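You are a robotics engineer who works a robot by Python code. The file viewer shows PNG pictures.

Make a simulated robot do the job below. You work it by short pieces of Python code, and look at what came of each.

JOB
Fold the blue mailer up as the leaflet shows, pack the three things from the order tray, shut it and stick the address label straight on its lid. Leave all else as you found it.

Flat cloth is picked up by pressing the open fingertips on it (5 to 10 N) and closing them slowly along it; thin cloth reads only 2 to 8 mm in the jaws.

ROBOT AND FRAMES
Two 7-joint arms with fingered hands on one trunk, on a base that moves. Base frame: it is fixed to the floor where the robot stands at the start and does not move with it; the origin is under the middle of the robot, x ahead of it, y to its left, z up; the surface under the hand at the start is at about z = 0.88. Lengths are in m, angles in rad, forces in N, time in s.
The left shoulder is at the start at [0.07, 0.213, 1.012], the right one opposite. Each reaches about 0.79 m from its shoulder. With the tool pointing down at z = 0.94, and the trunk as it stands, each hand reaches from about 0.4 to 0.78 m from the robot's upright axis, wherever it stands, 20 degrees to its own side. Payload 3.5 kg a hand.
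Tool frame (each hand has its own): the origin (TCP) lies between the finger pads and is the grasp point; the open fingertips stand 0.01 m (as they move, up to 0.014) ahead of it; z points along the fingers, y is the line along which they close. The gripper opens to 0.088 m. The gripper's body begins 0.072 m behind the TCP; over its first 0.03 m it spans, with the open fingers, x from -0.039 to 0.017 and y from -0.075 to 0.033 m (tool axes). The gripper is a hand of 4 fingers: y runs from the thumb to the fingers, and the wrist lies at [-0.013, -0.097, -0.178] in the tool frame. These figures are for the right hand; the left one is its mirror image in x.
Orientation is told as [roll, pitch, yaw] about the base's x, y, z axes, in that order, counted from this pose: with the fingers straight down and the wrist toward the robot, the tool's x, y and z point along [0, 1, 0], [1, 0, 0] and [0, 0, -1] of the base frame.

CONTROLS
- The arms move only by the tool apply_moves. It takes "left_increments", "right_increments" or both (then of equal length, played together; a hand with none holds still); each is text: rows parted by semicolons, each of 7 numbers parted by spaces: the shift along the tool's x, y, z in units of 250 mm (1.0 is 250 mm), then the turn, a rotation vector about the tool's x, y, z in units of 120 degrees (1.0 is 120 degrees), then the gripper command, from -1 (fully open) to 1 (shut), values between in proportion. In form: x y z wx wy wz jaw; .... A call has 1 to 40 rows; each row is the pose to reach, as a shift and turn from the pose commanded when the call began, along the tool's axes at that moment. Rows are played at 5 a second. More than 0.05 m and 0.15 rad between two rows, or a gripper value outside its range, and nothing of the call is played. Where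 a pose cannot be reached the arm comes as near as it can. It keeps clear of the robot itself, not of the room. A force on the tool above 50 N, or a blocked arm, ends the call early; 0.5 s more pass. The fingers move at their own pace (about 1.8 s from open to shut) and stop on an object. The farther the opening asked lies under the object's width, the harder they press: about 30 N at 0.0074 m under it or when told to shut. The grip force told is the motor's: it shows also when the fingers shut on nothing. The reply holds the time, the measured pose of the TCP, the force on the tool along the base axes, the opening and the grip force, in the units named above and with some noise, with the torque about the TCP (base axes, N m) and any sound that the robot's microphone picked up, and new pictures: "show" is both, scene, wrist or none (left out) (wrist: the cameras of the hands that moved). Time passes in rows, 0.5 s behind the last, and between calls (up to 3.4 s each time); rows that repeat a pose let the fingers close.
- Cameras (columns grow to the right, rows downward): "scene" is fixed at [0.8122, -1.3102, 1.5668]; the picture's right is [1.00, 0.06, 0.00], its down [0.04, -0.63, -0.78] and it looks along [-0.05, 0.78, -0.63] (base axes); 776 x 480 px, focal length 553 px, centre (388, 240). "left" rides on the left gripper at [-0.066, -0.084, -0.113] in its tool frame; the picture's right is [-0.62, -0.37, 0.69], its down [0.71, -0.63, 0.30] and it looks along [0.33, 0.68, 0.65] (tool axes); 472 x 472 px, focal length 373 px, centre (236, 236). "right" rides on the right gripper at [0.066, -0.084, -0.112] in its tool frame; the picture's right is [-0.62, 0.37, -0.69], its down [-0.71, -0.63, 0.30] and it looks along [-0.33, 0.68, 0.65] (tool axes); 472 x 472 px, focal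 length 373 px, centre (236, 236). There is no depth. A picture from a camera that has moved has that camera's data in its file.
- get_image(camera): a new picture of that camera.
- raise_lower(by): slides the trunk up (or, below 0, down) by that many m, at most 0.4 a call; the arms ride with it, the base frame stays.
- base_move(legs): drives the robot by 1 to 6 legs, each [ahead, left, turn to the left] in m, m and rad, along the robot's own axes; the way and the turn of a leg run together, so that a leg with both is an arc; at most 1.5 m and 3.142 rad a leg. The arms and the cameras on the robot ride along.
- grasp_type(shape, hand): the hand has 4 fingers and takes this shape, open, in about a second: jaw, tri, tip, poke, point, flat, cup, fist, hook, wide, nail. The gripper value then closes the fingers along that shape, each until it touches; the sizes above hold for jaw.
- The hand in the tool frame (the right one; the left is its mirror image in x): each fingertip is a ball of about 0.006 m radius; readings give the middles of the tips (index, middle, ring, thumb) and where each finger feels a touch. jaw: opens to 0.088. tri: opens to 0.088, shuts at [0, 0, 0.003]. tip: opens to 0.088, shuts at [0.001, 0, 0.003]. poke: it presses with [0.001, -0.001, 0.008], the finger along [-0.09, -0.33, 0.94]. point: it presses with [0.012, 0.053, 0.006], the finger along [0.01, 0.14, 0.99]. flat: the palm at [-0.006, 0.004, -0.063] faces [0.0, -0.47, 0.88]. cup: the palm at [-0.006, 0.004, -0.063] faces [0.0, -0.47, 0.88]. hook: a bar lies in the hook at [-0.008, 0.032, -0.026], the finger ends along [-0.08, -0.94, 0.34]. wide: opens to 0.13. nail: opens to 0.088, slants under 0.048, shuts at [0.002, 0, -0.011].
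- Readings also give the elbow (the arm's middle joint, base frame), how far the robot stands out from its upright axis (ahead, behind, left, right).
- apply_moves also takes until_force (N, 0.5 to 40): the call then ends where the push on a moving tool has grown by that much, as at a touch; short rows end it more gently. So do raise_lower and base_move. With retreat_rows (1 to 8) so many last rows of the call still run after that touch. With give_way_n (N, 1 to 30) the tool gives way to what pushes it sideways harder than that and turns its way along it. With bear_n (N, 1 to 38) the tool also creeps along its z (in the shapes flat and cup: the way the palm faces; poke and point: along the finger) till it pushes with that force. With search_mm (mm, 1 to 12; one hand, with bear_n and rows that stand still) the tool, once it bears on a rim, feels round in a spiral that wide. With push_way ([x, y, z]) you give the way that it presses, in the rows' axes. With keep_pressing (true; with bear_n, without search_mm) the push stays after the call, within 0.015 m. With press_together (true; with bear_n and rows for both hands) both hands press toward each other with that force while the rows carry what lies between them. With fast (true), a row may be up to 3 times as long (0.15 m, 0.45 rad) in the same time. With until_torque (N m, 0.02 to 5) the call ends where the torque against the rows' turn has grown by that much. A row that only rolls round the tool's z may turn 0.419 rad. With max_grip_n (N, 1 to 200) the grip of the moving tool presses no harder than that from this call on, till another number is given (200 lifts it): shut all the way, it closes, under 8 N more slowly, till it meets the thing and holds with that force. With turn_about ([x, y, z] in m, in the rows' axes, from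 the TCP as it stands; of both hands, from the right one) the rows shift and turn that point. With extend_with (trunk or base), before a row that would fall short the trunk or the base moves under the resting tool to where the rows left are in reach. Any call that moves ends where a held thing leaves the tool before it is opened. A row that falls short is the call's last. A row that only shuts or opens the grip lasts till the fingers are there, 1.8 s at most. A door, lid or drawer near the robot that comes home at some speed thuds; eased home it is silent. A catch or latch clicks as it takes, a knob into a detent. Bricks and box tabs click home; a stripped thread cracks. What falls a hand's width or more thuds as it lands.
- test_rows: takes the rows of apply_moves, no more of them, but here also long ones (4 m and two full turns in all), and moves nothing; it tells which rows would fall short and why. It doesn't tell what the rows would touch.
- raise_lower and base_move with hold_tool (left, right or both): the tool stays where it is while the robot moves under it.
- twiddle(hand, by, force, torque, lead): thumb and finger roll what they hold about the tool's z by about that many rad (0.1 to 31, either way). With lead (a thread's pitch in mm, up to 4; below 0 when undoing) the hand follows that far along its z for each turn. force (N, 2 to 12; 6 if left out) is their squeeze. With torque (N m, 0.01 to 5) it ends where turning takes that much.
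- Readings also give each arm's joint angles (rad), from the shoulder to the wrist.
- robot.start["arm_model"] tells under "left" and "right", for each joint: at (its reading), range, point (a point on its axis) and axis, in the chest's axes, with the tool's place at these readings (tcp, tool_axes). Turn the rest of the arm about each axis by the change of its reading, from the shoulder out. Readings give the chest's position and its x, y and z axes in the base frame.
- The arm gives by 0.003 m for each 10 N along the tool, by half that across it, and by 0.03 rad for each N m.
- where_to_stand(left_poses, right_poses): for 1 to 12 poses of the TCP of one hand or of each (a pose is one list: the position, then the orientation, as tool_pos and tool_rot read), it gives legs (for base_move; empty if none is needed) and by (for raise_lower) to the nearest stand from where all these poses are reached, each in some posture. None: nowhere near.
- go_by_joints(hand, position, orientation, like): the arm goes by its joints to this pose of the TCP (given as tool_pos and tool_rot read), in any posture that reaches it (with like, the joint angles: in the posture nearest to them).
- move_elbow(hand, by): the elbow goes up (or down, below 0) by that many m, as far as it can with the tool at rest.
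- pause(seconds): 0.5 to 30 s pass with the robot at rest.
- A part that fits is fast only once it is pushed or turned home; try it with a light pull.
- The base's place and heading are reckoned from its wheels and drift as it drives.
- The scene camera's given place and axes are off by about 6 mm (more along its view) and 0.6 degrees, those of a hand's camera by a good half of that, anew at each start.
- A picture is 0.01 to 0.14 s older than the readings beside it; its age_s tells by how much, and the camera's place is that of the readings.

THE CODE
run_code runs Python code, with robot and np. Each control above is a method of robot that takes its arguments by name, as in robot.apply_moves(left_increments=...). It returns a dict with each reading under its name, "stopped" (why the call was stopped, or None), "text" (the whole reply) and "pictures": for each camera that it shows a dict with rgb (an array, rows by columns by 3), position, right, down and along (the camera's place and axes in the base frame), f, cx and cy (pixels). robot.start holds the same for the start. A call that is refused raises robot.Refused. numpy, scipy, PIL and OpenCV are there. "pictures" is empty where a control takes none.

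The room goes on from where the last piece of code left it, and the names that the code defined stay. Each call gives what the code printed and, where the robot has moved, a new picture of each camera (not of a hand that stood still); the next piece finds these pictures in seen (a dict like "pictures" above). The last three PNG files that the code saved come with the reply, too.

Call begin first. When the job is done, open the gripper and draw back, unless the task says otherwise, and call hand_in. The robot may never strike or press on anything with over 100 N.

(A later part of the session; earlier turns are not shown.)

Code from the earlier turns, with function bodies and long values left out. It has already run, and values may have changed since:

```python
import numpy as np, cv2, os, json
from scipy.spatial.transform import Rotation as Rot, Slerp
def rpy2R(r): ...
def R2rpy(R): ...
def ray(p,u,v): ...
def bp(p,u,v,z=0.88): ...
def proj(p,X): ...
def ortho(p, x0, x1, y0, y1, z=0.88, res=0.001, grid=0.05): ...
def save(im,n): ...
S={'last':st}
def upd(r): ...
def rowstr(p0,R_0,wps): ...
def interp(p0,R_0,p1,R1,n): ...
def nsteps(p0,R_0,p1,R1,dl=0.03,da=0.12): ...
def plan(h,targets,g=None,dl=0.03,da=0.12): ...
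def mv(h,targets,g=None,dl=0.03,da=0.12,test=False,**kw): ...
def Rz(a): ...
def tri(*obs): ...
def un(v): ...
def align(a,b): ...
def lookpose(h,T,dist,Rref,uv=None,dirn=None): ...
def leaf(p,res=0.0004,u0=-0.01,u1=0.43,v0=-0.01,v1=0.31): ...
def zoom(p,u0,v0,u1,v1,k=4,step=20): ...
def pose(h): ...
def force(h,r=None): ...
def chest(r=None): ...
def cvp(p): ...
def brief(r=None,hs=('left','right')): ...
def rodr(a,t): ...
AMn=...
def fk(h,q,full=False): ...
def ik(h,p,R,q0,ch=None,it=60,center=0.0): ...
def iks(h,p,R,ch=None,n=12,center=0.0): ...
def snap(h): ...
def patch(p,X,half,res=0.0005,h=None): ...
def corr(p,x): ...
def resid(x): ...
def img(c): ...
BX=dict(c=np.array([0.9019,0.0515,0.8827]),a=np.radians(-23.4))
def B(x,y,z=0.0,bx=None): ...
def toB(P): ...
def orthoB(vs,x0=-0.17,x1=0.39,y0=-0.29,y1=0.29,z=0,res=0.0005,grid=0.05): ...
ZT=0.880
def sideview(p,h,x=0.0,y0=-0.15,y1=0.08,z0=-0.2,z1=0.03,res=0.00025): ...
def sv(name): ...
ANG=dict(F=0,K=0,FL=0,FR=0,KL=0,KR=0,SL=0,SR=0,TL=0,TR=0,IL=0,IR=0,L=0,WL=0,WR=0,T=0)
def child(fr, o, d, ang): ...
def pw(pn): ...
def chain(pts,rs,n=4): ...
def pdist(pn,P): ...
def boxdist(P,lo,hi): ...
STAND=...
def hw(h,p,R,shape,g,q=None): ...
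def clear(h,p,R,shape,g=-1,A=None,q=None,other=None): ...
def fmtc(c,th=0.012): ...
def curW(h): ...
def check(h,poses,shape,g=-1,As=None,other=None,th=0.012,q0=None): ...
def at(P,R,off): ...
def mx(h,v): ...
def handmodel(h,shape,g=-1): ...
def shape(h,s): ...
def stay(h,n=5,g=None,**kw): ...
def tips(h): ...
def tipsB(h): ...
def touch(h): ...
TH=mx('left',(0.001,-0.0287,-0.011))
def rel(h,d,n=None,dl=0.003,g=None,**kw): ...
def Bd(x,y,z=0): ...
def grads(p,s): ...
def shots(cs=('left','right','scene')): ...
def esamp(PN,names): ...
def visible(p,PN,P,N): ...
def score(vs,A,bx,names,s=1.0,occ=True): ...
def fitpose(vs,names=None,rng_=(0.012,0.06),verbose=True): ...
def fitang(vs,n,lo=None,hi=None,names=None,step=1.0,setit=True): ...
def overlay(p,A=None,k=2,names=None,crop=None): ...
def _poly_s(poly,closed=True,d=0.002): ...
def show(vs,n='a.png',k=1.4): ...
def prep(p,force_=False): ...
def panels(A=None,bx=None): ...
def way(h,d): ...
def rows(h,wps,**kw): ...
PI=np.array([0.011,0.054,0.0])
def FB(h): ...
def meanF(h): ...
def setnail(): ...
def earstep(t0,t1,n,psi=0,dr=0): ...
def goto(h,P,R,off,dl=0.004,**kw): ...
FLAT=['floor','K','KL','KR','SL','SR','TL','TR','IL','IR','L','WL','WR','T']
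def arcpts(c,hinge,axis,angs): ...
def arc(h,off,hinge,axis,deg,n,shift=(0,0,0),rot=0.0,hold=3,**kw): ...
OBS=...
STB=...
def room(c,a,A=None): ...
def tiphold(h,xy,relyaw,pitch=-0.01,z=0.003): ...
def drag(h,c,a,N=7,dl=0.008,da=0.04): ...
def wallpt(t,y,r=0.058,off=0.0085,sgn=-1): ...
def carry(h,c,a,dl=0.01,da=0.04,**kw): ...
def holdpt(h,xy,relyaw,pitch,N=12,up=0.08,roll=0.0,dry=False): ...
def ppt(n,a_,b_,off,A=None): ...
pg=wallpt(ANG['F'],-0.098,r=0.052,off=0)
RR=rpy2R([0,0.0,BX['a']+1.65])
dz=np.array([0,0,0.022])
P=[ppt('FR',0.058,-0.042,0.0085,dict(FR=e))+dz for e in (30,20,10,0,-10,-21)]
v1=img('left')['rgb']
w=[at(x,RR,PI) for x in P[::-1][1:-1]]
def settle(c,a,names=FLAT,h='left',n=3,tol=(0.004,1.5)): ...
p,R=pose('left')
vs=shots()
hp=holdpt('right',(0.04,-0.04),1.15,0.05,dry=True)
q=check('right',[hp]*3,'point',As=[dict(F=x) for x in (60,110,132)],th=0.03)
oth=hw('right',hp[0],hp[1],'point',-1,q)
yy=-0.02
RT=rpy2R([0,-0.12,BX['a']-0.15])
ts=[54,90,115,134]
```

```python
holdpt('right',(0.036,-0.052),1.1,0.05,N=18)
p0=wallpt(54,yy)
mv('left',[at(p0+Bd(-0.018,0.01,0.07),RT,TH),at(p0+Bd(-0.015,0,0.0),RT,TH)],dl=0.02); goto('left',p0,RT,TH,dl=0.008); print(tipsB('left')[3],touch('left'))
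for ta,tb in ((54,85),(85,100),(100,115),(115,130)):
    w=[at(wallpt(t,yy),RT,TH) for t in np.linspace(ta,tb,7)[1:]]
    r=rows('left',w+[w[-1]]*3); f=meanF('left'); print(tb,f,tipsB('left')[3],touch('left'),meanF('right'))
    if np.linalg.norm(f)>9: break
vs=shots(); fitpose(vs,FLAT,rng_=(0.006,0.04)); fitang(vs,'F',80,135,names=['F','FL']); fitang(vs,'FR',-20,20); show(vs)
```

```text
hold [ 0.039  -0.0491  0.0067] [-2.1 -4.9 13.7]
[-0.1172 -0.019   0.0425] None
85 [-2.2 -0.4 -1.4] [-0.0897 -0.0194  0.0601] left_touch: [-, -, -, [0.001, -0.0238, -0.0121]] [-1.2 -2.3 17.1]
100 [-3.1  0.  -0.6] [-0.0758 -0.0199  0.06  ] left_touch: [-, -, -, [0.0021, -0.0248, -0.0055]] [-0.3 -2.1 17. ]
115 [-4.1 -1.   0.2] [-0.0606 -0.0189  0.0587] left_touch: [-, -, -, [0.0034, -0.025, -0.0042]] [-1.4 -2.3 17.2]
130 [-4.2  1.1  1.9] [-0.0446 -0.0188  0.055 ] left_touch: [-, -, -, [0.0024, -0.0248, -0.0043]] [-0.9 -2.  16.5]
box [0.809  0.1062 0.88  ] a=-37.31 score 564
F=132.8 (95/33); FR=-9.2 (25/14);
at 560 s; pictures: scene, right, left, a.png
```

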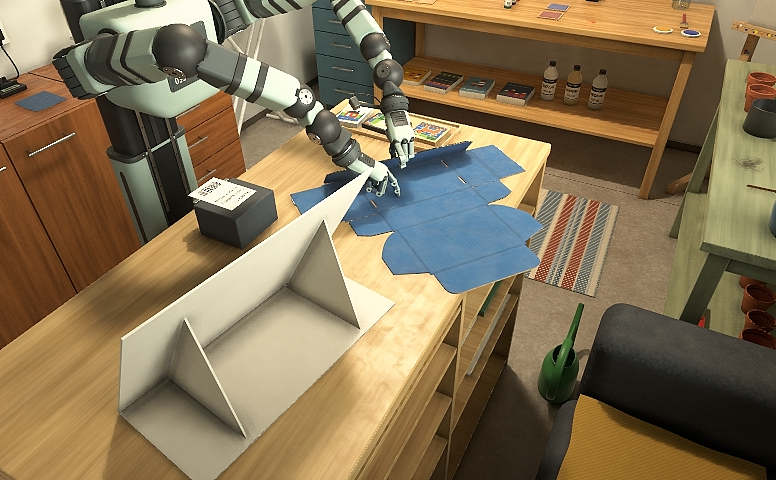

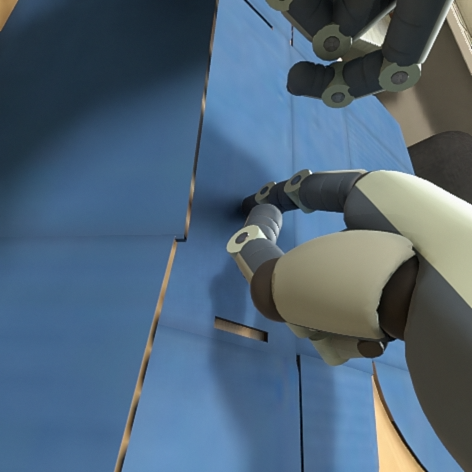

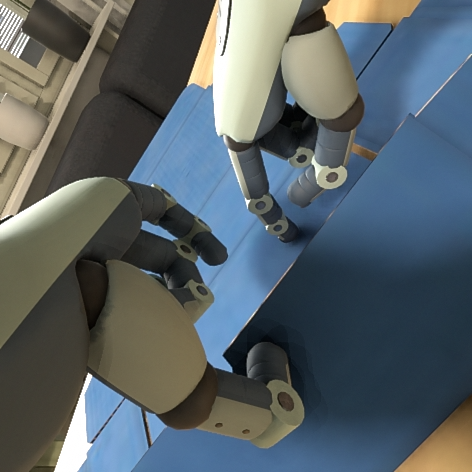

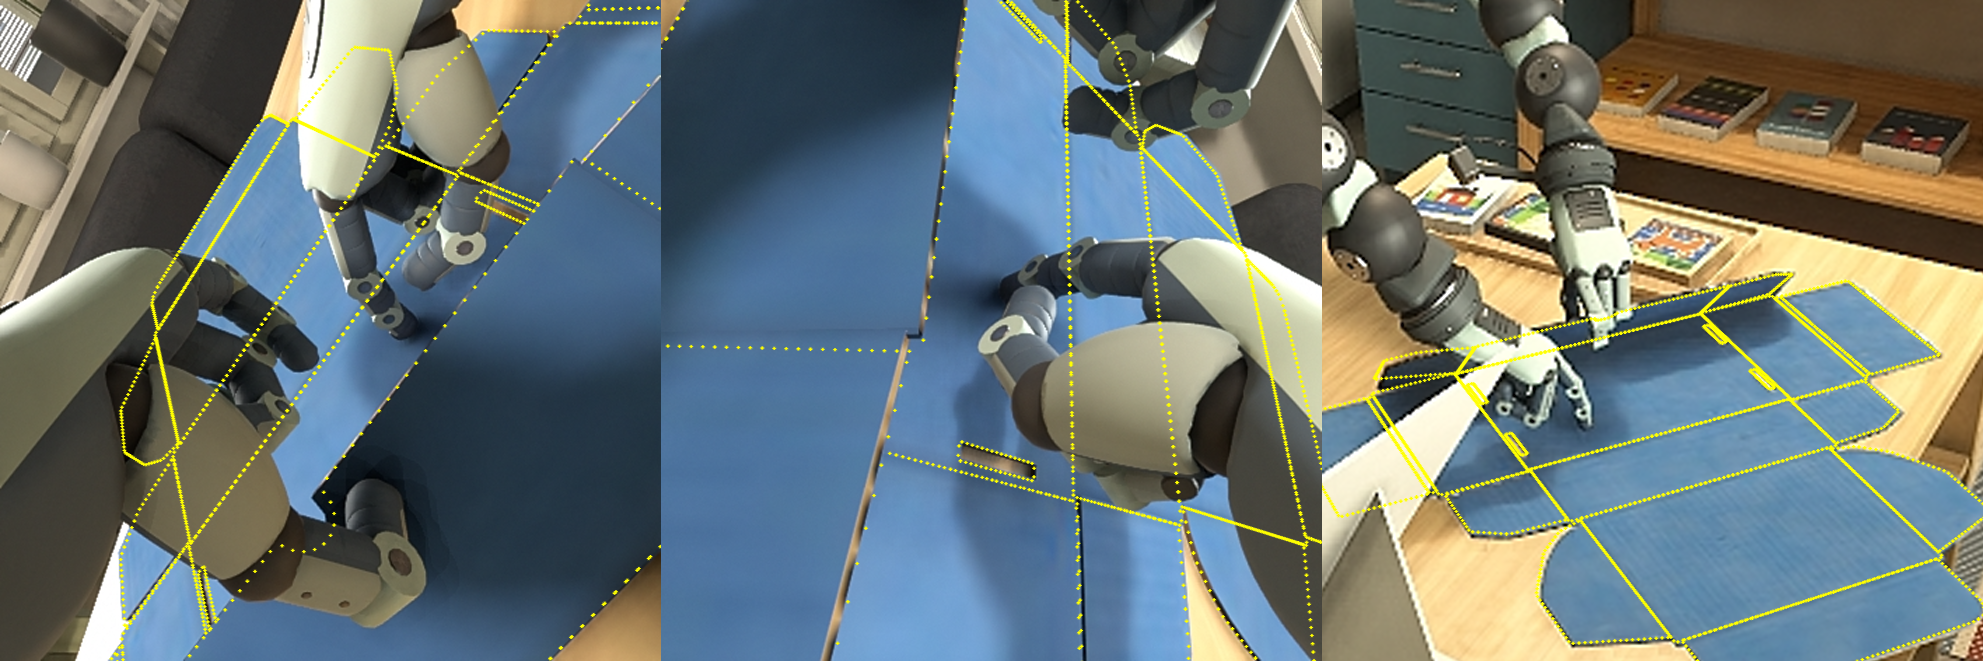

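```python
w=[at(wallpt(t,yy),RT,TH) for t in np.linspace(126,74,10)]
r=rows('left',w+[w[-1]]*5); print(touch('left'))
vs=shots(); fitang(vs,'F',70,110,names=['F','FL']); fitang(vs,'FR',-20,20)
upd(robot.pause(seconds=10)); vs=shots(); fitang(vs,'F',70,110,names=['F','FL']); show(vs)
```

```text
None
F=88.8 (95/63); FR=-5.5 (19/15); F=88.8 (94/63);
at 573 s; pictures: scene, left, a.png
```

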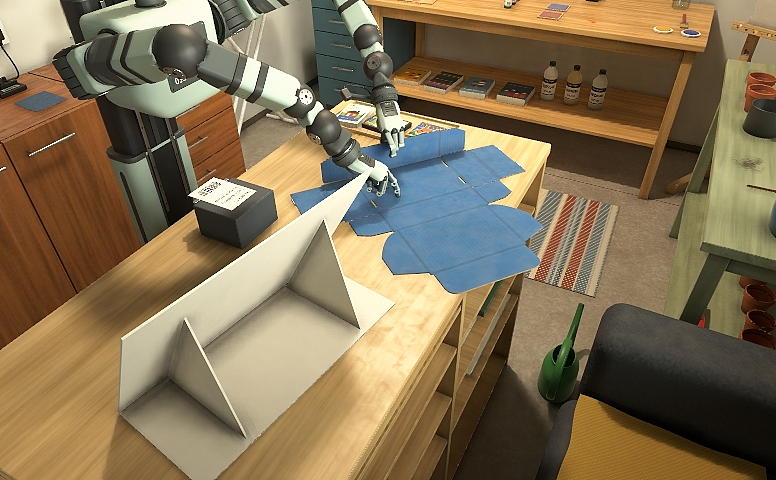

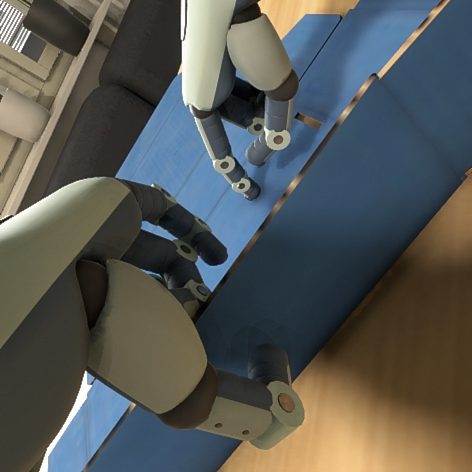

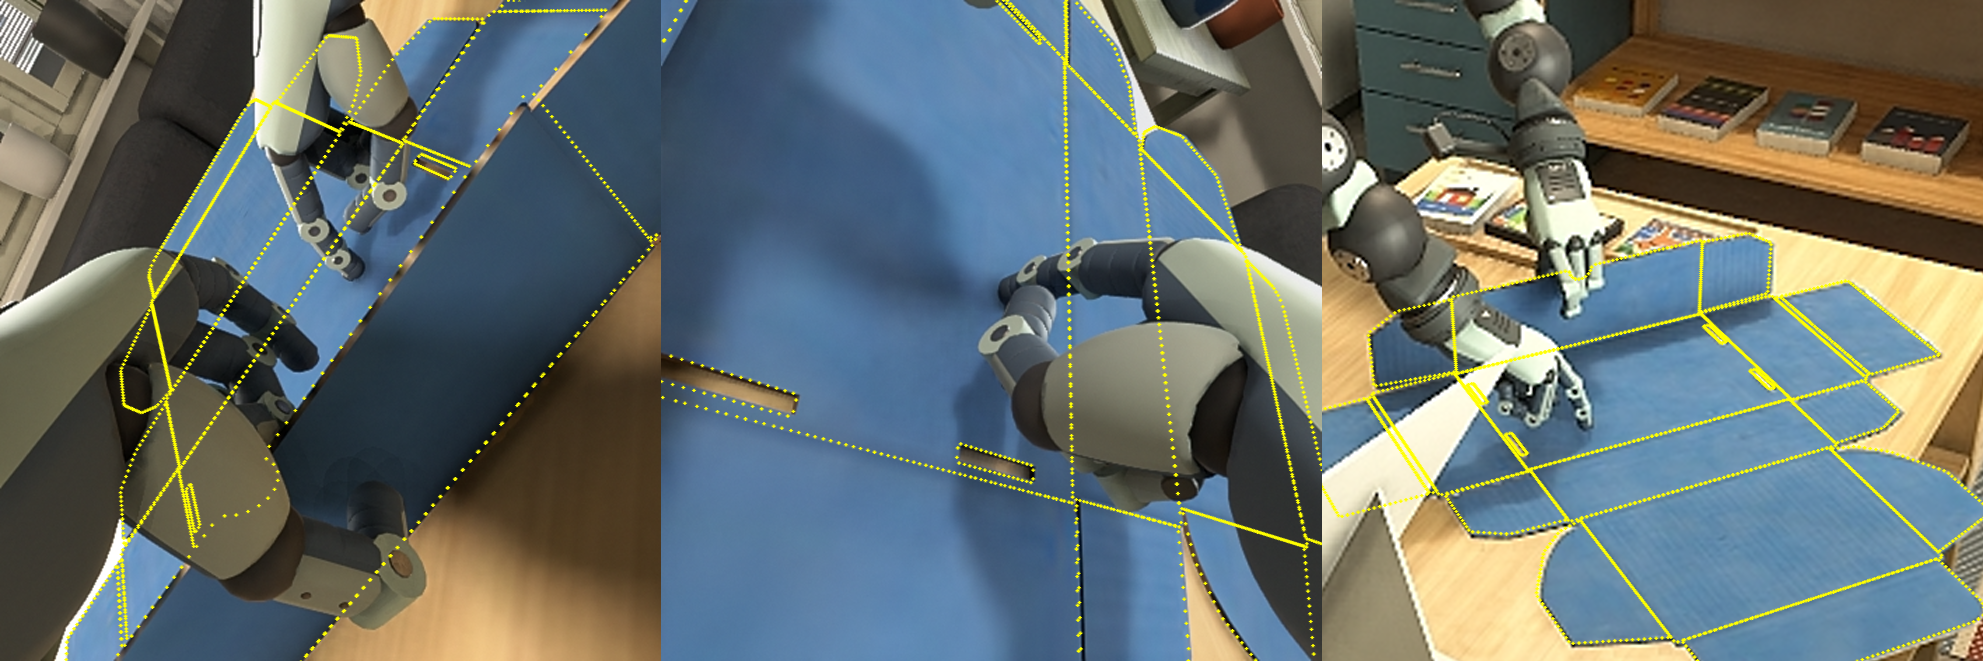

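```python
rel('left',Bd(-0.005,0,0.07),dl=0.015); rel('right',[0,0,0.11],dl=0.02)
_hm2=handmodel
def handmodel(h,shape,g=-1):
    M=_hm2(h,shape if shape!='flat' else 'jaw',g)
    if shape=='flat':
        M['index']=np.array(chain([(0.005,0.029,-0.067),(0.008,0.056,-0.042),(0.0101,0.0789,-0.0185)],[.007,.007,.006],6))
        M['mid']=np.array(chain([(-0.009,0.027,-0.064),(-0.009,0.058,-0.038),(-0.0093,0.0852,-0.0131)],[.007,.007,.006],6)+chain([(-0.025,0.022,-0.064),(-0.026,0.05,-0.038),(-0.0274,0.0752,-0.0131)],[.007,.007,.006],6))
        M['thumb']=np.array(chain([(0.006,-0.025,-0.075),(0.02,0.007,-0.06),(0.028,0.03,-0.048),(0.0342,0.0476,-0.0388)],[.013,.010,.007,.006]))
        if h=='left':
            for k in ('index','mid','thumb'): M[k][:,0]*=-1
    return M
_bd=boxdist
def clear(h,p,R,shape,g=-1,A=None,q=None,other=None):
    W=hw(h,np.array(p),R,shape,g,q); out={}; PN=panels(A); PN['stand']=STAND
    for k,v in W.items():
        P=v[:,:3]
        for n,pn in PN.items(): out[(k,n)]=(pdist(pn,P)-v[:,3]).min()-0.0015
        out[(k,'table')]=(P[:,2]-v[:,3]).min()-ZT
        for n,(lo,hi) in OBS.items(): out[(k,n)]=(boxdist(P,lo,hi)-v[:,3]).min()
        if other:
            for k2,v2 in other.items(): out[(k,'o.'+k2)]=(np.linalg.norm(P[:,None]-v2[None,:,:3],axis=-1)-v[:,3,None]-v2[None,:,3]).min()
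    return out
FT=np.array([-0.0093,0.0852,-0.0131])
def flatR(psi,sig,roll=0):
    R=rpy2R([0,np.radians(sig-44),BX['a']+np.radians(psi)])
    return Rot.from_rotvec(Bd(0,-1,0)*np.radians(roll)).as_matrix()@R
sv_=dict(BX)
for c,a in (((0.809,0.106),-37.3),((0.80,0.115),-48),((0.795,0.125),-54)):
    BX['c']=np.array([c[0],c[1],ZT]); BX['a']=np.radians(a); print(c,a,room(c,a))
    for psi in (78,90):
        R=flatR(psi,26); d=Bd(np.cos(np.radians(psi)),np.sin(np.radians(psi)))
        for back in (0.085,0):
            p,_=at(B(0.205,-0.085,0.008)-d*back,R,FT); q,e,_=ik('right',p,R,S['last']['right_joint angles'],center=0.1)
            cl=clear('right',p,R,'flat',q=q); print('  ',psi,back,'%.3f'%e,np.round(q,1).tolist(),fmtc({k:v for k,v in cl.items() if k[1] in('stand','disp','table','IR','SR','KR')},0.03))
BX.update(sv_)
```

```text
(0.809, 0.106) -37.3 tray/SL 8  things/SL 31  disp/IR 47  stand/WR 59
   78 0.085 0.000 [1.8, 0.6, 0.5, 1.3, -0.3, -0.2, -1.2] mid/table:-1 cam/disp:-1 palm/stand:3 index/table:5 thumb/table:15 thumb/KR:17 index/KR:18 thumb/stand:26 mid/stand:27
   78 0 0.000 [1.6, 0.4, 0.6, 0.8, -0.2, -0.3, -1.1] mid/table:-1 wrist/stand:4 index/table:5 thumb/KR:12 thumb/table:15 palm/stand:27 arm/stand:29
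   90 0.085 0.000 [1.6, 0.6, 0.6, 0.8, -0.4, -0.6, -1.3] palm/stand:-19 thumb/stand:-9 wrist/stand:-7 mid/table:-1 index/table:5 thumb/table:15 mid/stand:30
   90 0 0.003 [1.3, 0.2, 1.0, 0.2, 0.0, -0.9, -1.5] wrist/stand:-23 arm/stand:-2 mid/table:-1 index/table:5 thumb/table:15 thumb/KR:16 cam/stand:23 palm/stand:25
(0.8, 0.115) -48 tray/floor 16  things/floor 41  disp/IR 41  stand/T 41
   78 0.085 0.000 [1.9, 0.7, 0.5, 1.7, -0.2, 0.3, -1.2] cam/disp:-16 wrist/disp:-15 arm/disp:-5 mid/table:-1 index/table:5 thumb/table:15 thumb/KR:17 index/KR:18 palm/disp:27
   78 0 0.000 [1.8, 0.5, 0.6, 1.4, -0.2, 0.1, -1.0] mid/table:-1 index/table:5 thumb/KR:12 thumb/table:15 cam/disp:17 arm/disp:27 wrist/disp:27
   90 0.085 0.000 [1.8, 0.7, 0.5, 1.5, -0.3, -0.1, -1.3] cam/disp:-16 mid/table:-1 index/table:5 wrist/disp:13 thumb/table:15 arm/disp:16 mid/stand:22 palm/stand:23
   90 0 0.000 [1.7, 0.5, 0.6, 1.2, -0.3, -0.2, -1.2] mid/table:-1 index/table:5 thumb/table:15 thumb/KR:16 palm/stand:18 cam/disp:19 wrist/stand:21
(0.795, 0.125) -54 tray/floor 15  things/floor 39  disp/IR 58  stand/T 29
   78 0.085 0.000 [1.9, 0.7, 0.5, 1.9, -0.2, 0.5, -1.2] wrist/disp:-20 cam/disp:-11 palm/disp:-10 arm/disp:-5 mid/table:-1 index/table:5 thumb/disp:15 thumb/table:15 thumb/KR:17 index/KR:18
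   78 0 0.000 [1.8, 0.5, 0.6, 1.6, -0.1, 0.4, -1.0] mid/table:-1 wrist/disp:-1 arm/disp:1 index/table:5 thumb/KR:12 thumb/table:15
   90 0.085 0.000 [1.9, 0.8, 0.4, 1.7, -0.3, 0.1, -1.3] wrist/disp:-20 cam/disp:-16 arm/disp:-4 mid/table:-1 index/table:5 palm/disp:12 thumb/table:15
   90 0 0.000 [1.8, 0.5, 0.5, 1.5, -0.2, 0.1, -1.2] cam/disp:-14 mid/table:-1 index/table:5 thumb/table:15 wrist/disp:16 thumb/KR:16 arm/disp:17
at 576 s; pictures: scene, right, left
```

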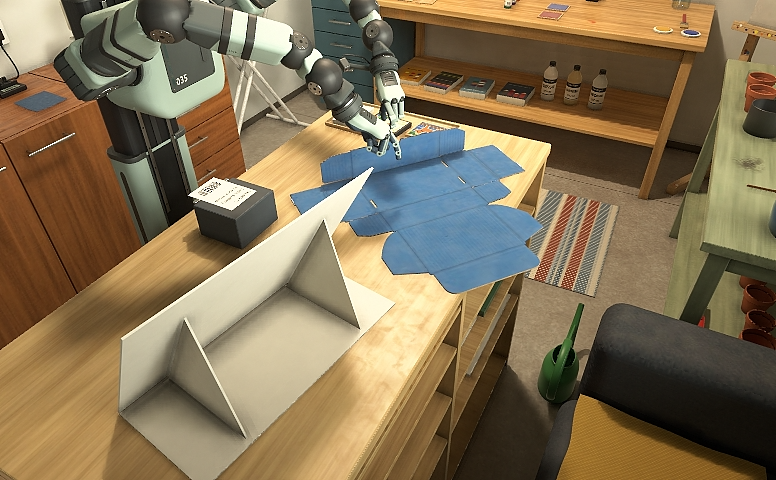

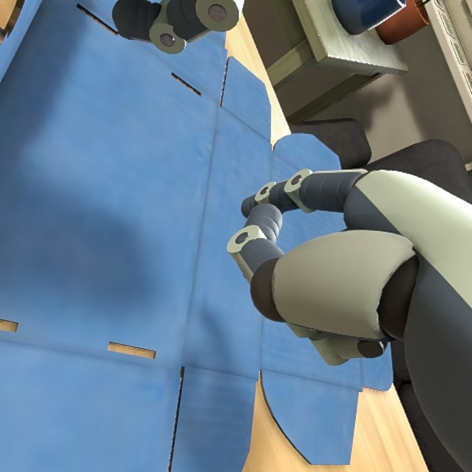

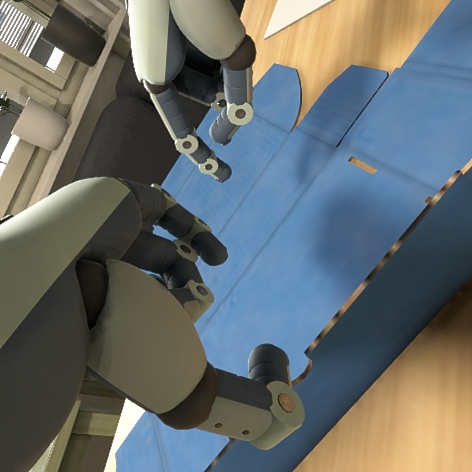

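```python
def roomv(c,a,A=None):
    PN=panels(A,dict(c=np.array([c[0],c[1],ZT]),a=np.radians(a))); P,T,N=esamp(PN,list(PN))
    return min([boxdist(P,lo,hi).min() for lo,hi in OBS.values()]+[pdist(STAND,P).min(),pdist(STB,P).min()])
res=[]; sv_=dict(BX); Mf=np.vstack(list(handmodel('right','flat').values())); c_,C_=chest(); SH={h:c_+C_@AMn[h]['P'][1] for h in AMn}
for a in (-40,-45,-50,-55,-60,-66):
  for cu in (0.82,0.84,0.86,0.88):
    cv=max([v for v in np.arange(0.08,0.26,0.01) if roomv((cu,v),a)>0.009] or [0])
    if cv==0: continue
    BX['c']=np.array([cu,cv,ZT]); BX['a']=np.radians(a)
    for psi in (70,80,90):
        R=flatR(psi,27); d=Bd(np.cos(np.radians(psi)),np.sin(np.radians(psi))); m=1
        for back in (0.085,0.04,0):
            p,_=at(B(0.205,-0.085,0.008)-d*back,R,FT); P=p+Mf[:,:3]@R.T
            m=min(m,(boxdist(P,*OBS['disp'])-Mf[:,3]).min(),(pdist(STAND,P)-Mf[:,3]).min())
        reach=np.linalg.norm(p+R@[-0.013,-0.097,-0.178]-SH['right'])
        res.append((round(m*1000),a,cu,round(cv,2),psi,round(reach,3)))
BX.update(sv_)
for r_ in sorted([x for x in res if x[5]<0.578])[::-1][:14]: print(r_)
```

```text
(48, -66, 0.88, np.float64(0.18), 70, np.float64(0.489))
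(44, -40, 0.86, np.float64(0.17), 70, np.float64(0.576))
(39, -66, 0.86, np.float64(0.17), 70, np.float64(0.468))
(35, -45, 0.88, np.float64(0.19), 70, np.float64(0.573))
(31, -60, 0.88, np.float64(0.19), 70, np.float64(0.51))
(30, -50, 0.88, np.float64(0.19), 80, np.float64(0.562))
(30, -66, 0.84, np.float64(0.16), 70, np.float64(0.448))
(30, -66, 0.82, np.float64(0.16), 70, np.float64(0.43))
(18, -40, 0.84, np.float64(0.15), 80, np.float64(0.577))
(18, -40, 0.84, np.float64(0.15), 70, np.float64(0.556))
(18, -45, 0.86, np.float64(0.17), 70, np.float64(0.551))
(16, -45, 0.86, np.float64(0.17), 80, np.float64(0.568))
(15, -50, 0.88, np.float64(0.19), 70, np.float64(0.55))
(14, -50, 0.86, np.float64(0.17), 80, np.float64(0.541))
at 576 s; pictures: none, as the robot has not moved
```

```python
for a in (-40,-48,-56,-64,-72,-80,-86):
    out=[]
    for cu in (0.78,0.81,0.84,0.87):
        b=max((min(roomv((cu,v),a-3),roomv((cu,v),a+3)),v) for v in np.arange(0.06,0.22,0.01)); out.append('%.2f,%.2f:%2.0f'%(cu,b[1],b[0]*1000))
    print(a,out)
```

```text
-40 ['0.78,0.07: 0', '0.81,0.08:20', '0.84,0.10:36', '0.87,0.11:54']
-48 ['0.78,0.10: 6', '0.81,0.11:21', '0.84,0.11:37', '0.87,0.12:53']
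-56 ['0.78,0.12: 7', '0.81,0.13:18', '0.84,0.14:28', '0.87,0.14:40']
-64 ['0.78,0.14: 4', '0.81,0.14:13', '0.84,0.15:25', '0.87,0.15:31']
-72 ['0.78,0.15: 5', '0.81,0.15:11', '0.84,0.16:18', '0.87,0.16:25']
-80 ['0.78,0.15: 5', '0.81,0.16:11', '0.84,0.16:16', '0.87,0.16:20']
-86 ['0.78,0.15:11', '0.81,0.16:10', '0.84,0.15:11', '0.87,0.15:15']
at 576 s; pictures: none, as the robot has not moved
```

```python
mv('right',[([0.62,-0.08,1.10],rpy2R([0,0.0,0.45]))])
shape('left','jaw'); stay('left',6,g=0.0)
vs=shots(); fitpose(vs,FLAT,rng_=(0.006,0.04)); fitang(vs,'F',names=['F','FL'])
RT=rpy2R([0,-0.1,BX['a']-0.08]); pg=wallpt(ANG['F'],-0.095,r=0.054,off=0)
mv('left',[(pg-RT[:,2]*0.06,RT),(pg,RT)],dl=0.015); stay('left',8,g=1.0,max_grip_n=30)
for c,a in (((0.835,0.11),-40),((0.85,0.12),-48),((0.86,0.138),-56),((0.86,0.15),-64),((0.858,0.158),-72),((0.85,0.16),-80)):
    vs=shots(); fitpose(vs,FLAT,rng_=(0.012,0.1)); m=roomv(BX['c'],np.degrees(BX['a'])); print('   room',round(m*1000))
    if m<0.004: break
    carry('left',c,a)
vs=shots(); fitpose(vs,FLAT,rng_=(0.012,0.1)); print(room(BX['c'],np.degrees(BX['a']))); show(vs); brief()
```

```text
box [0.8081 0.1055 0.88  ] a=-37.31 score 1024
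F=86.8 (213/177); box [0.8053 0.1061 0.88  ] a=-36.03 score 918
   room 1
box [0.8053 0.1061 0.88  ] a=-36.06 score 917
tray/SL 1  things/SL 26  disp/IR 45  stand/WR 62
t=589.2 stop=None
 L p=[0.6874, 0.0781, 0.9353] rpy=[-0.001, -0.106, -0.736] F=[0.3, 0.1, -0.2] gap=0.0000 gf=29.8 q=[2.2, 0.39, 0.61, 1.86, 0.17, 0.09, -0.88]
 R p=[0.6197, -0.0823, 1.1001] rpy=[0.005, 0.0, 0.453] F=[0.0, -0.8, 0.2] gap=0.0805 gf=0.1 q=[2.7, 0.53, 0.8, 2.06, 0.68, -0.22, -0.47]
  > left_mean force: [-0.02, -0.15, 0.12]
  > left_touch: [[-0.0054, -0.0006, 0.0029], [0.0095, -0.0023, 0.0031], [0.0227, -0.0036, 0.0014], [0.0002, -0.0045, 0.0024]]
  > right_mean force: [-0.06, -0.06, -0.07]
at 589 s; pictures: scene, right, left, a.png
```

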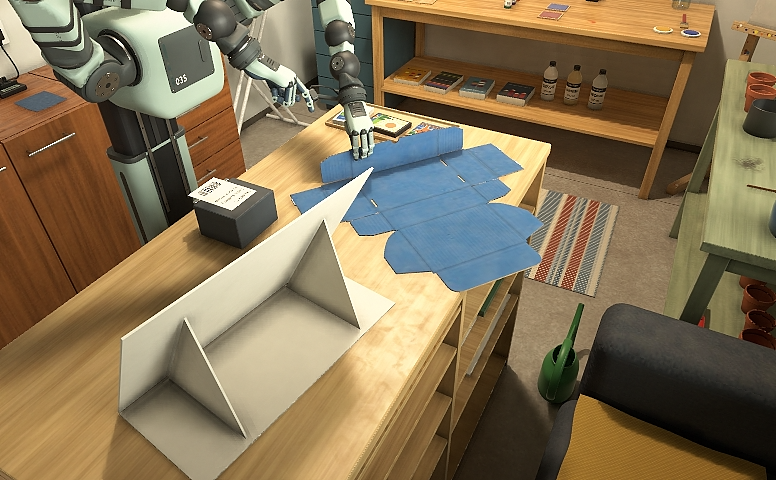

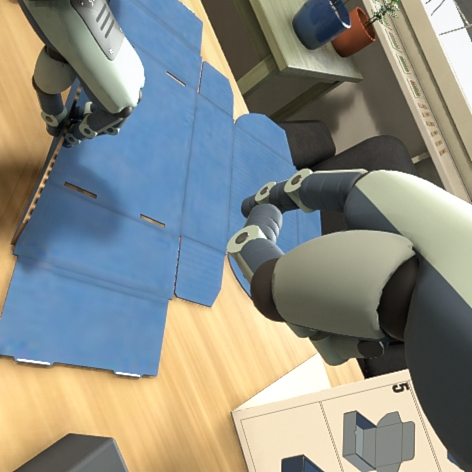

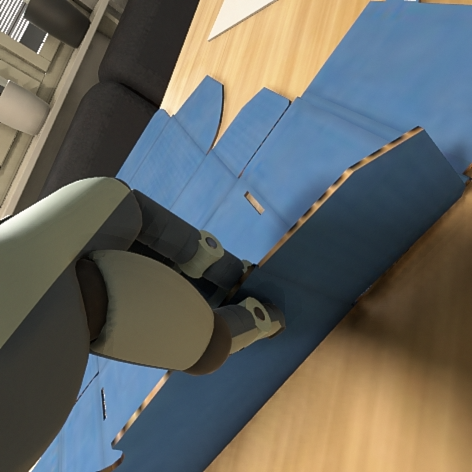

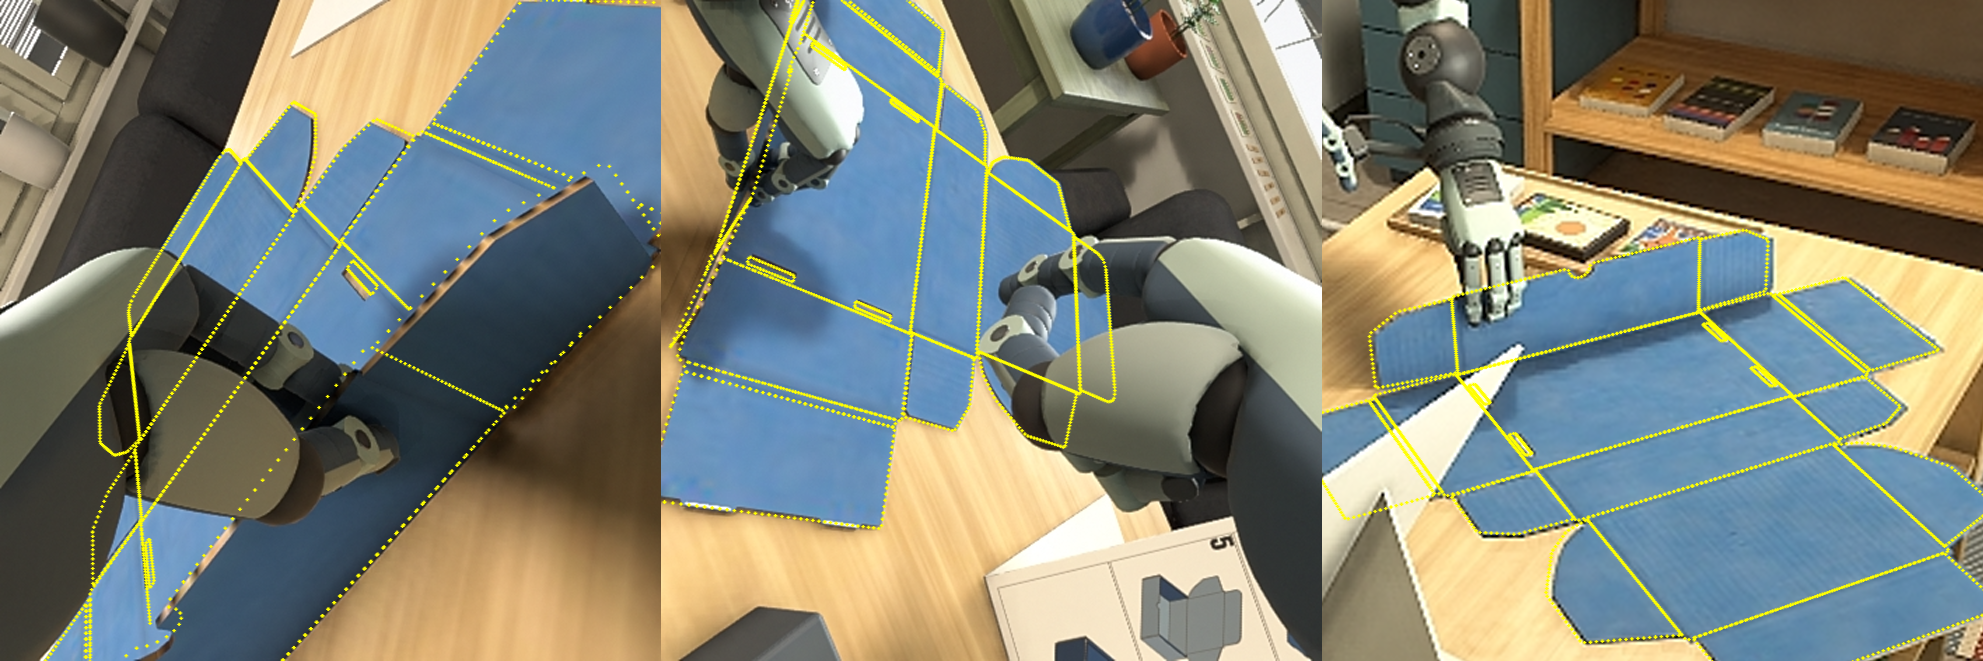

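```python
for c,a in (((0.835,0.10),-40),((0.85,0.118),-48),((0.86,0.136),-56),((0.86,0.148),-64),((0.858,0.156),-72),((0.85,0.158),-80)):
    carry('left',c,a)
    vs=shots(); fitpose(vs,FLAT,rng_=(0.012,0.1)); m=roomv(BX['c'],np.degrees(BX['a'])); print('   room',round(m*1000))
    if m<0.005: break
print(room(BX['c'],np.degrees(BX['a']))); show(vs); brief()
```

```text
box [0.83   0.1166 0.88  ] a=-32.56 score 915
   room 10
box [0.8506 0.1306 0.88  ] a=-43.17 score 908
   room 33
box [0.8616 0.1343 0.88  ] a=-56.78 score 956
   room 41
box [0.862 0.148 0.88 ] a=-65.04 score 984
   room 32
box [0.8576 0.1518 0.88  ] a=-74.29 score 972
   room 21
box [0.8471 0.1562 0.88  ] a=-80.88 score 956
   room 19
tray/floor 22  things/F 42  disp/WR 98  stand/T 19
t=598.6 stop=None
 L p=[0.7382, 0.2164, 0.9363] rpy=[0.0, -0.11, -1.641] F=[0.1, -0.4, 0.3] gap=0.0000 gf=29.7 q=[1.87, 0.46, 0.49, 0.93, -0.32, -1.19, -1.57]
 R p=[0.6196, -0.0818, 1.1002] rpy=[0.003, -0.0, 0.453] F=[0.3, 0.6, -0.8] gap=0.0805 gf=0.0 q=[2.7, 0.53, 0.8, 2.07, 0.68, -0.22, -0.47]
  > left_mean force: [-0.03, -0.13, 0.06]
  > left_touch: [[-0.0059, 0.0016, 0.0036], [0.0079, -0.0017, 0.0029], [0.0221, -0.0043, -0.0002], [0.0008, -0.0033, 0.0012]]
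  > right_mean force: [-0.24, -0.03, 0.47]
at 599 s; pictures: scene, left, a.png
```

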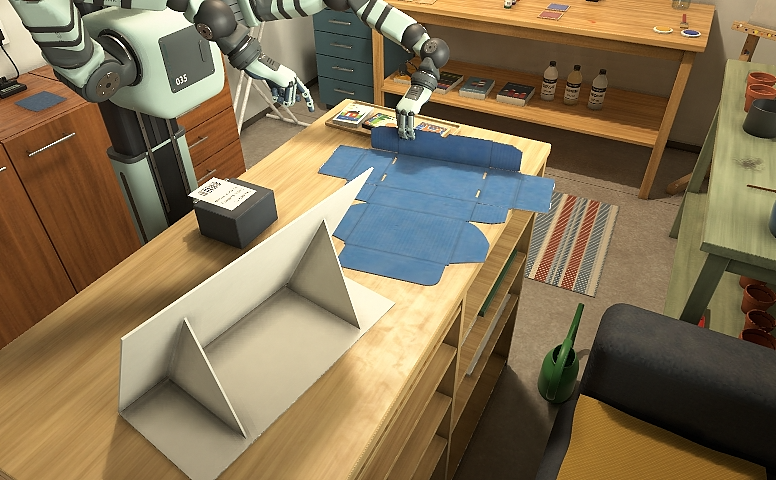

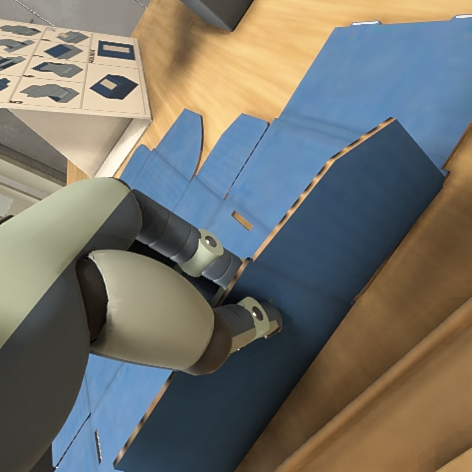

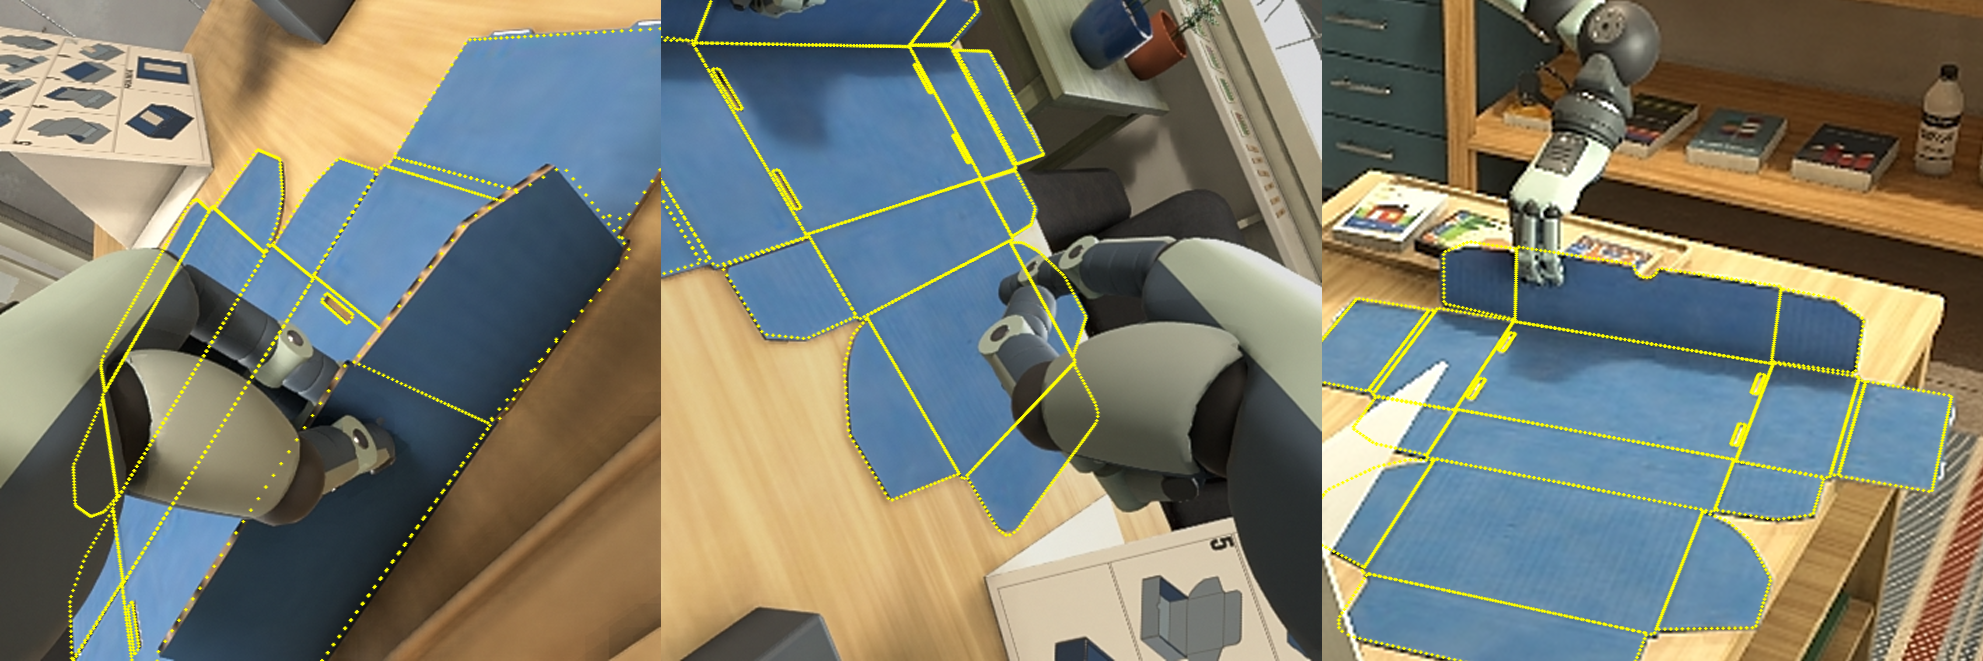

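```python
p,R=pose('left'); mv('left',[(p,Rz(0.09)@R)])
R=flatR(88,22); d=Bd(np.cos(np.radians(88)),np.sin(np.radians(88)))
ent=[at(B(0.21,-0.08,0.008)-d*b+[0,0,u],R,FT) for b,u in ((0.11,0.12),(0.11,0.0),(0.05,0),(0,0))]
q=check('right',ent,'flat',other=curW('left'),th=0.025)
hl=holdpt('left',(0.02,-0.03),0.25,0.12,dry=True)
ql=check('left',[hl]*4,'point',As=[dict(K=k,L=l) for k,l in ((0,0),(90,8),(115,3),(128,0))],th=0.03); oth=hw('left',hl[0],hl[1],'point',-1,ql)
def lidpose(K,L,r,sig,psi=90,roll=0,y=-0.08,shape_='flat',off=FT):
    A=dict(K=K,L=L); R=flatR(psi,sig,roll) if shape_=='flat' else rpy2R([0,sig,BX['a']+np.radians(psi)]); PN=panels(A)
    n_,aa=('L',r-0.073) if r>0.073 else ('K',r)
    (O,Rp),_=PN[n_]; P=O+Rp@np.array([aa,y,-0.0075]); p,_=at(P,R,off)
    M=np.vstack(list(handmodel('right',shape_).values())); W=p+M[:,:3]@R.T
    Q=(W-O)@Rp; m=(Q[:,1]>-0.125)
    return p-Rp[:,2]*max(0,(Q[m,2]+M[m,3]+0.0015).max()),R
pl_=[(12,4,0.13,22,0),(25,6,0.128,15,8),(40,7,0.125,9,15),(60,7,0.122,5,25),(80,7,0.12,5,30),(95,7,0.115,8,30)]
arcK=[lidpose(K,L,r,s,roll=ro) for K,L,r,s,ro in pl_]
check('right',arcK,'flat',As=[dict(K=t[0],L=t[1]) for t in pl_],other=oth,th=0.02,q0=q)
```

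```text
0 ok  [2.3, 0.2, 0.7, 2.4, 1.0, 0.9, 0.4] 
1 ok  [1.9, 0.1, 0.6, 2.2, 0.9, 1.2, 0.3] mid/table:-2 wrist/disp:3 index/table:5 arm/disp:6 thumb/table:11 mid/WR:13 palm/disp:18 palm/table:20 wrist/table:21
2 ok  [2.0, 0.1, 0.5, 2.0, 0.4, 1.0, -0.1] mid/WR:-6 mid/table:-2 index/WR:1 index/table:5 wrist/disp:8 arm/disp:10 thumb/table:11 mid/L:15 thumb/KR:19 palm/table:20 wrist/table:21 index/L:23 thumb/WR:24
3 ok  [1.9, 0.2, 0.5, 1.8, 0.3, 0.9, -0.3] mid/L:-6 mid/table:-2 index/L:1 mid/WR:1 index/table:5 thumb/WR:8 index/WR:8 thumb/table:11 wrist/disp:14 thumb/L:14 thumb/K:15 arm/disp:16 thumb/KR:17 palm/table:20 wrist/table:21 palm/WR:22
0 ok  [1.7, 0.2, 0.5, 0.6, -0.0, -1.0, -1.3] index/floor:-2 index/table:2 thumb/F:22 thumb/floor:23 palm/F:25 thumb/table:27 mid/floor:29
1 ok  [1.7, 0.2, 0.5, 0.6, -0.0, -1.0, -1.3] index/floor:-2 index/table:2 thumb/F:22 thumb/floor:23 palm/F:25 thumb/table:27 mid/floor:29
2 ok  [1.7, 0.2, 0.4, 0.6, -0.1, -1.0, -1.3] index/floor:-2 index/table:2 thumb/F:22 thumb/floor:23 palm/F:25 index/L:25 index/K:27 palm/L:27 thumb/table:27 mid/floor:29
3 ok  [1.7, 0.2, 0.4, 0.6, -0.1, -1.0, -1.3] wrist/T:-20 arm/T:-19 wrist/L:-4 index/floor:-2 index/table:2 palm/L:3 index/L:3 mid/L:9 index/K:10 arm/L:14 thumb/F:22 thumb/floor:23 palm/F:25 thumb/table:27 cam/L:28 thumb/L:28 mid/floor:29 mid/K:29 cam/WR:29
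0 ok  [1.9, 0.2, 0.5, 1.8, 0.2, 0.9, -0.4] palm/WR:-11 index/WR:-8 mid/table:-6 mid/WR:-3 thumb/WR:-0 index/table:1 wrist/disp:4 index/L:5 arm/disp:6 thumb/table:7 mid/L:11 thumb/L:11 thumb/K:14 thumb/KR:16 palm/table:16 wrist/table:18
1 ok  [1.9, 0.2, 0.6, 1.8, 0.3, 1.1, -0.5] palm/WR:-9 index/WR:-7 thumb/WR:-3 mid/WR:2 index/L:3 thumb/L:10 mid/L:11 thumb/K:12 thumb/KR:13 wrist/disp:20
2 ok  [1.9, 0.2, 0.7, 1.9, 0.5, 1.2, -0.6] thumb/WR:-7 index/WR:-3 palm/WR:-3 index/L:2 mid/WR:8 thumb/L:10 thumb/K:10 thumb/KR:11 mid/L:12
3 ok  [1.8, 0.2, 0.9, 1.8, 0.7, 1.3, -0.7] thumb/WR:-8 index/WR:-0 index/L:1 palm/WR:2 thumb/K:10 thumb/L:10 thumb/KR:10 mid/WR:12 mid/L:13
4 ok  [1.6, 0.3, 1.2, 1.8, 0.9, 1.4, -0.9] thumb/WR:-6 index/WR:0 index/L:1 palm/WR:2 thumb/L:12 mid/WR:15 thumb/KR:15 mid/L:16 thumb/K:17
5 ok  [1.4, 0.2, 1.5, 1.8, 0.9, 1.5, -1.2] thumb/WR:-4 index/WR:-0 index/L:0 palm/WR:1 thumb/L:15 mid/WR:16 mid/L:17 thumb/KR:20
at 599 s; pictures: scene, left
```

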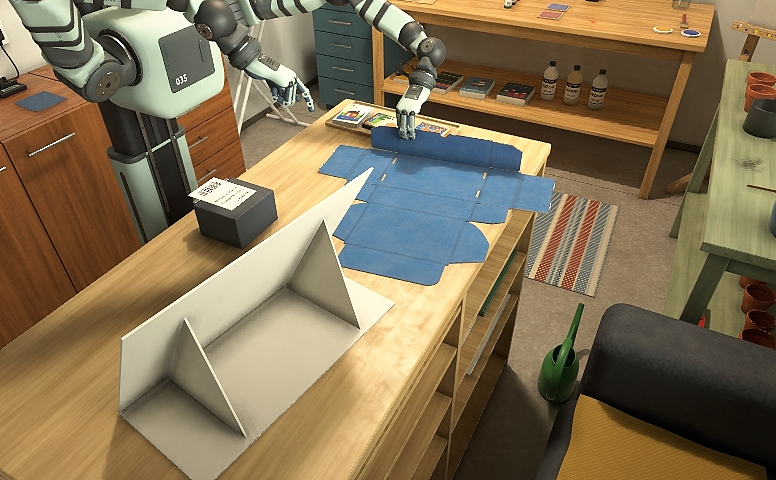

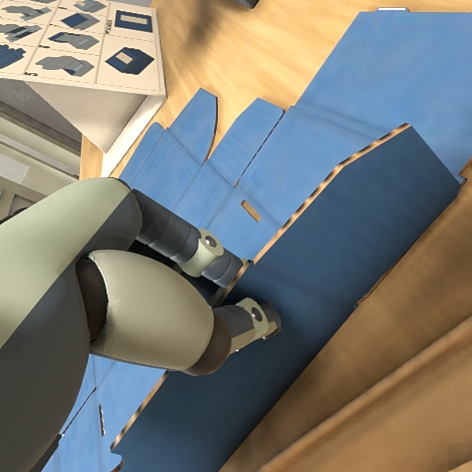

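```python
PSI=84; R=flatR(PSI,26); d=Bd(np.cos(np.radians(PSI)),np.sin(np.radians(PSI))); TIP0=B(0.205,-0.082,0.0095)
ent=[at(TIP0-d*b+[0,0,u],R,FT) for b,u in ((0.108,0.12),(0.108,0.0),(0.05,0),(0,0))]
check('right',ent,'flat',other=curW('left'),th=0.025)
shape('right','flat')
mv('right',ent[:2],test=True)
mv('right',[ent[0]],dl=0.025); mv('right',[(ent[1][0]+[0,0,0.004],R)],dl=0.015,until_force=4); brief(hs=['right']); print(tipsB('right'))
p,RLp=pose('left'); LIFT0=(p.copy(),RLp.copy())
rel('left',[0,0,0.055],dl=0.006); brief(hs=['left'])
```

```text
0 ok  [2.4, 0.1, 0.8, 2.4, 1.0, 0.7, 0.5] 
1 ok  [1.9, -0.0, 0.7, 2.2, 1.1, 1.0, 0.6] mid/table:0 index/table:7 thumb/table:16 mid/WR:19
2 ok  [1.9, 0.1, 0.7, 2.0, 0.8, 0.9, 0.1] mid/WR:-4 mid/table:0 index/WR:3 index/table:7 thumb/KR:15 thumb/table:16 mid/L:17 index/L:24
3 ok  [1.9, 0.2, 0.7, 1.8, 0.6, 0.8, -0.2] mid/L:-4 mid/table:0 mid/WR:2 index/L:3 index/table:7 index/WR:11 thumb/WR:12 thumb/K:14 thumb/KR:15 thumb/L:16 thumb/table:16
every row is in reach
right fingertips at the last pose, as now bent (base frame): [[0.605, -0.315, 0.893], [0.607, -0.335, 0.892], [0.593, -0.349, 0.892], [0.58, -0.278, 0.905]]
t=607.1 stop=None
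 R p=[0.6149, -0.059, 0.8539] rpy=[0.0, -0.309, 0.05] F=[0.6, -0.4, 0.4] gap=0.0805 gf=0.0 q=[2.02, -0.15, 0.58, 2.18, 1.04, 0.94, 0.73]
  > left_touch: [[-0.0055, -0.0003, 0.0038], [0.0053, -0.0021, 0.0033], [0.0219, -0.0043, 0.0], [-0.0008, -0.0042, 0.0023]]
[[ 0.174  -0.1914  0.0187]
 [ 0.1937 -0.1855  0.0176]
 [ 0.2112 -0.1943  0.0185]
 [ 0.1444 -0.2267  0.0254]]
t=610.3 stop=None
 L p=[0.739, 0.2161, 0.9922] rpy=[-0.003, -0.11, -1.555] F=[-0.1, -0.2, -0.6] gap=0.0000 gf=30.0 q=[2.03, 0.49, 0.47, 1.04, -0.28, -1.16, -1.48]
  > left_touch: [[-0.0061, -0.0005, 0.0031], [0.01, -0.0023, 0.0035], [0.022, -0.004, 0.0], [-0.0003, -0.0046, 0.002]]
at 610 s; pictures: scene, right, left
```

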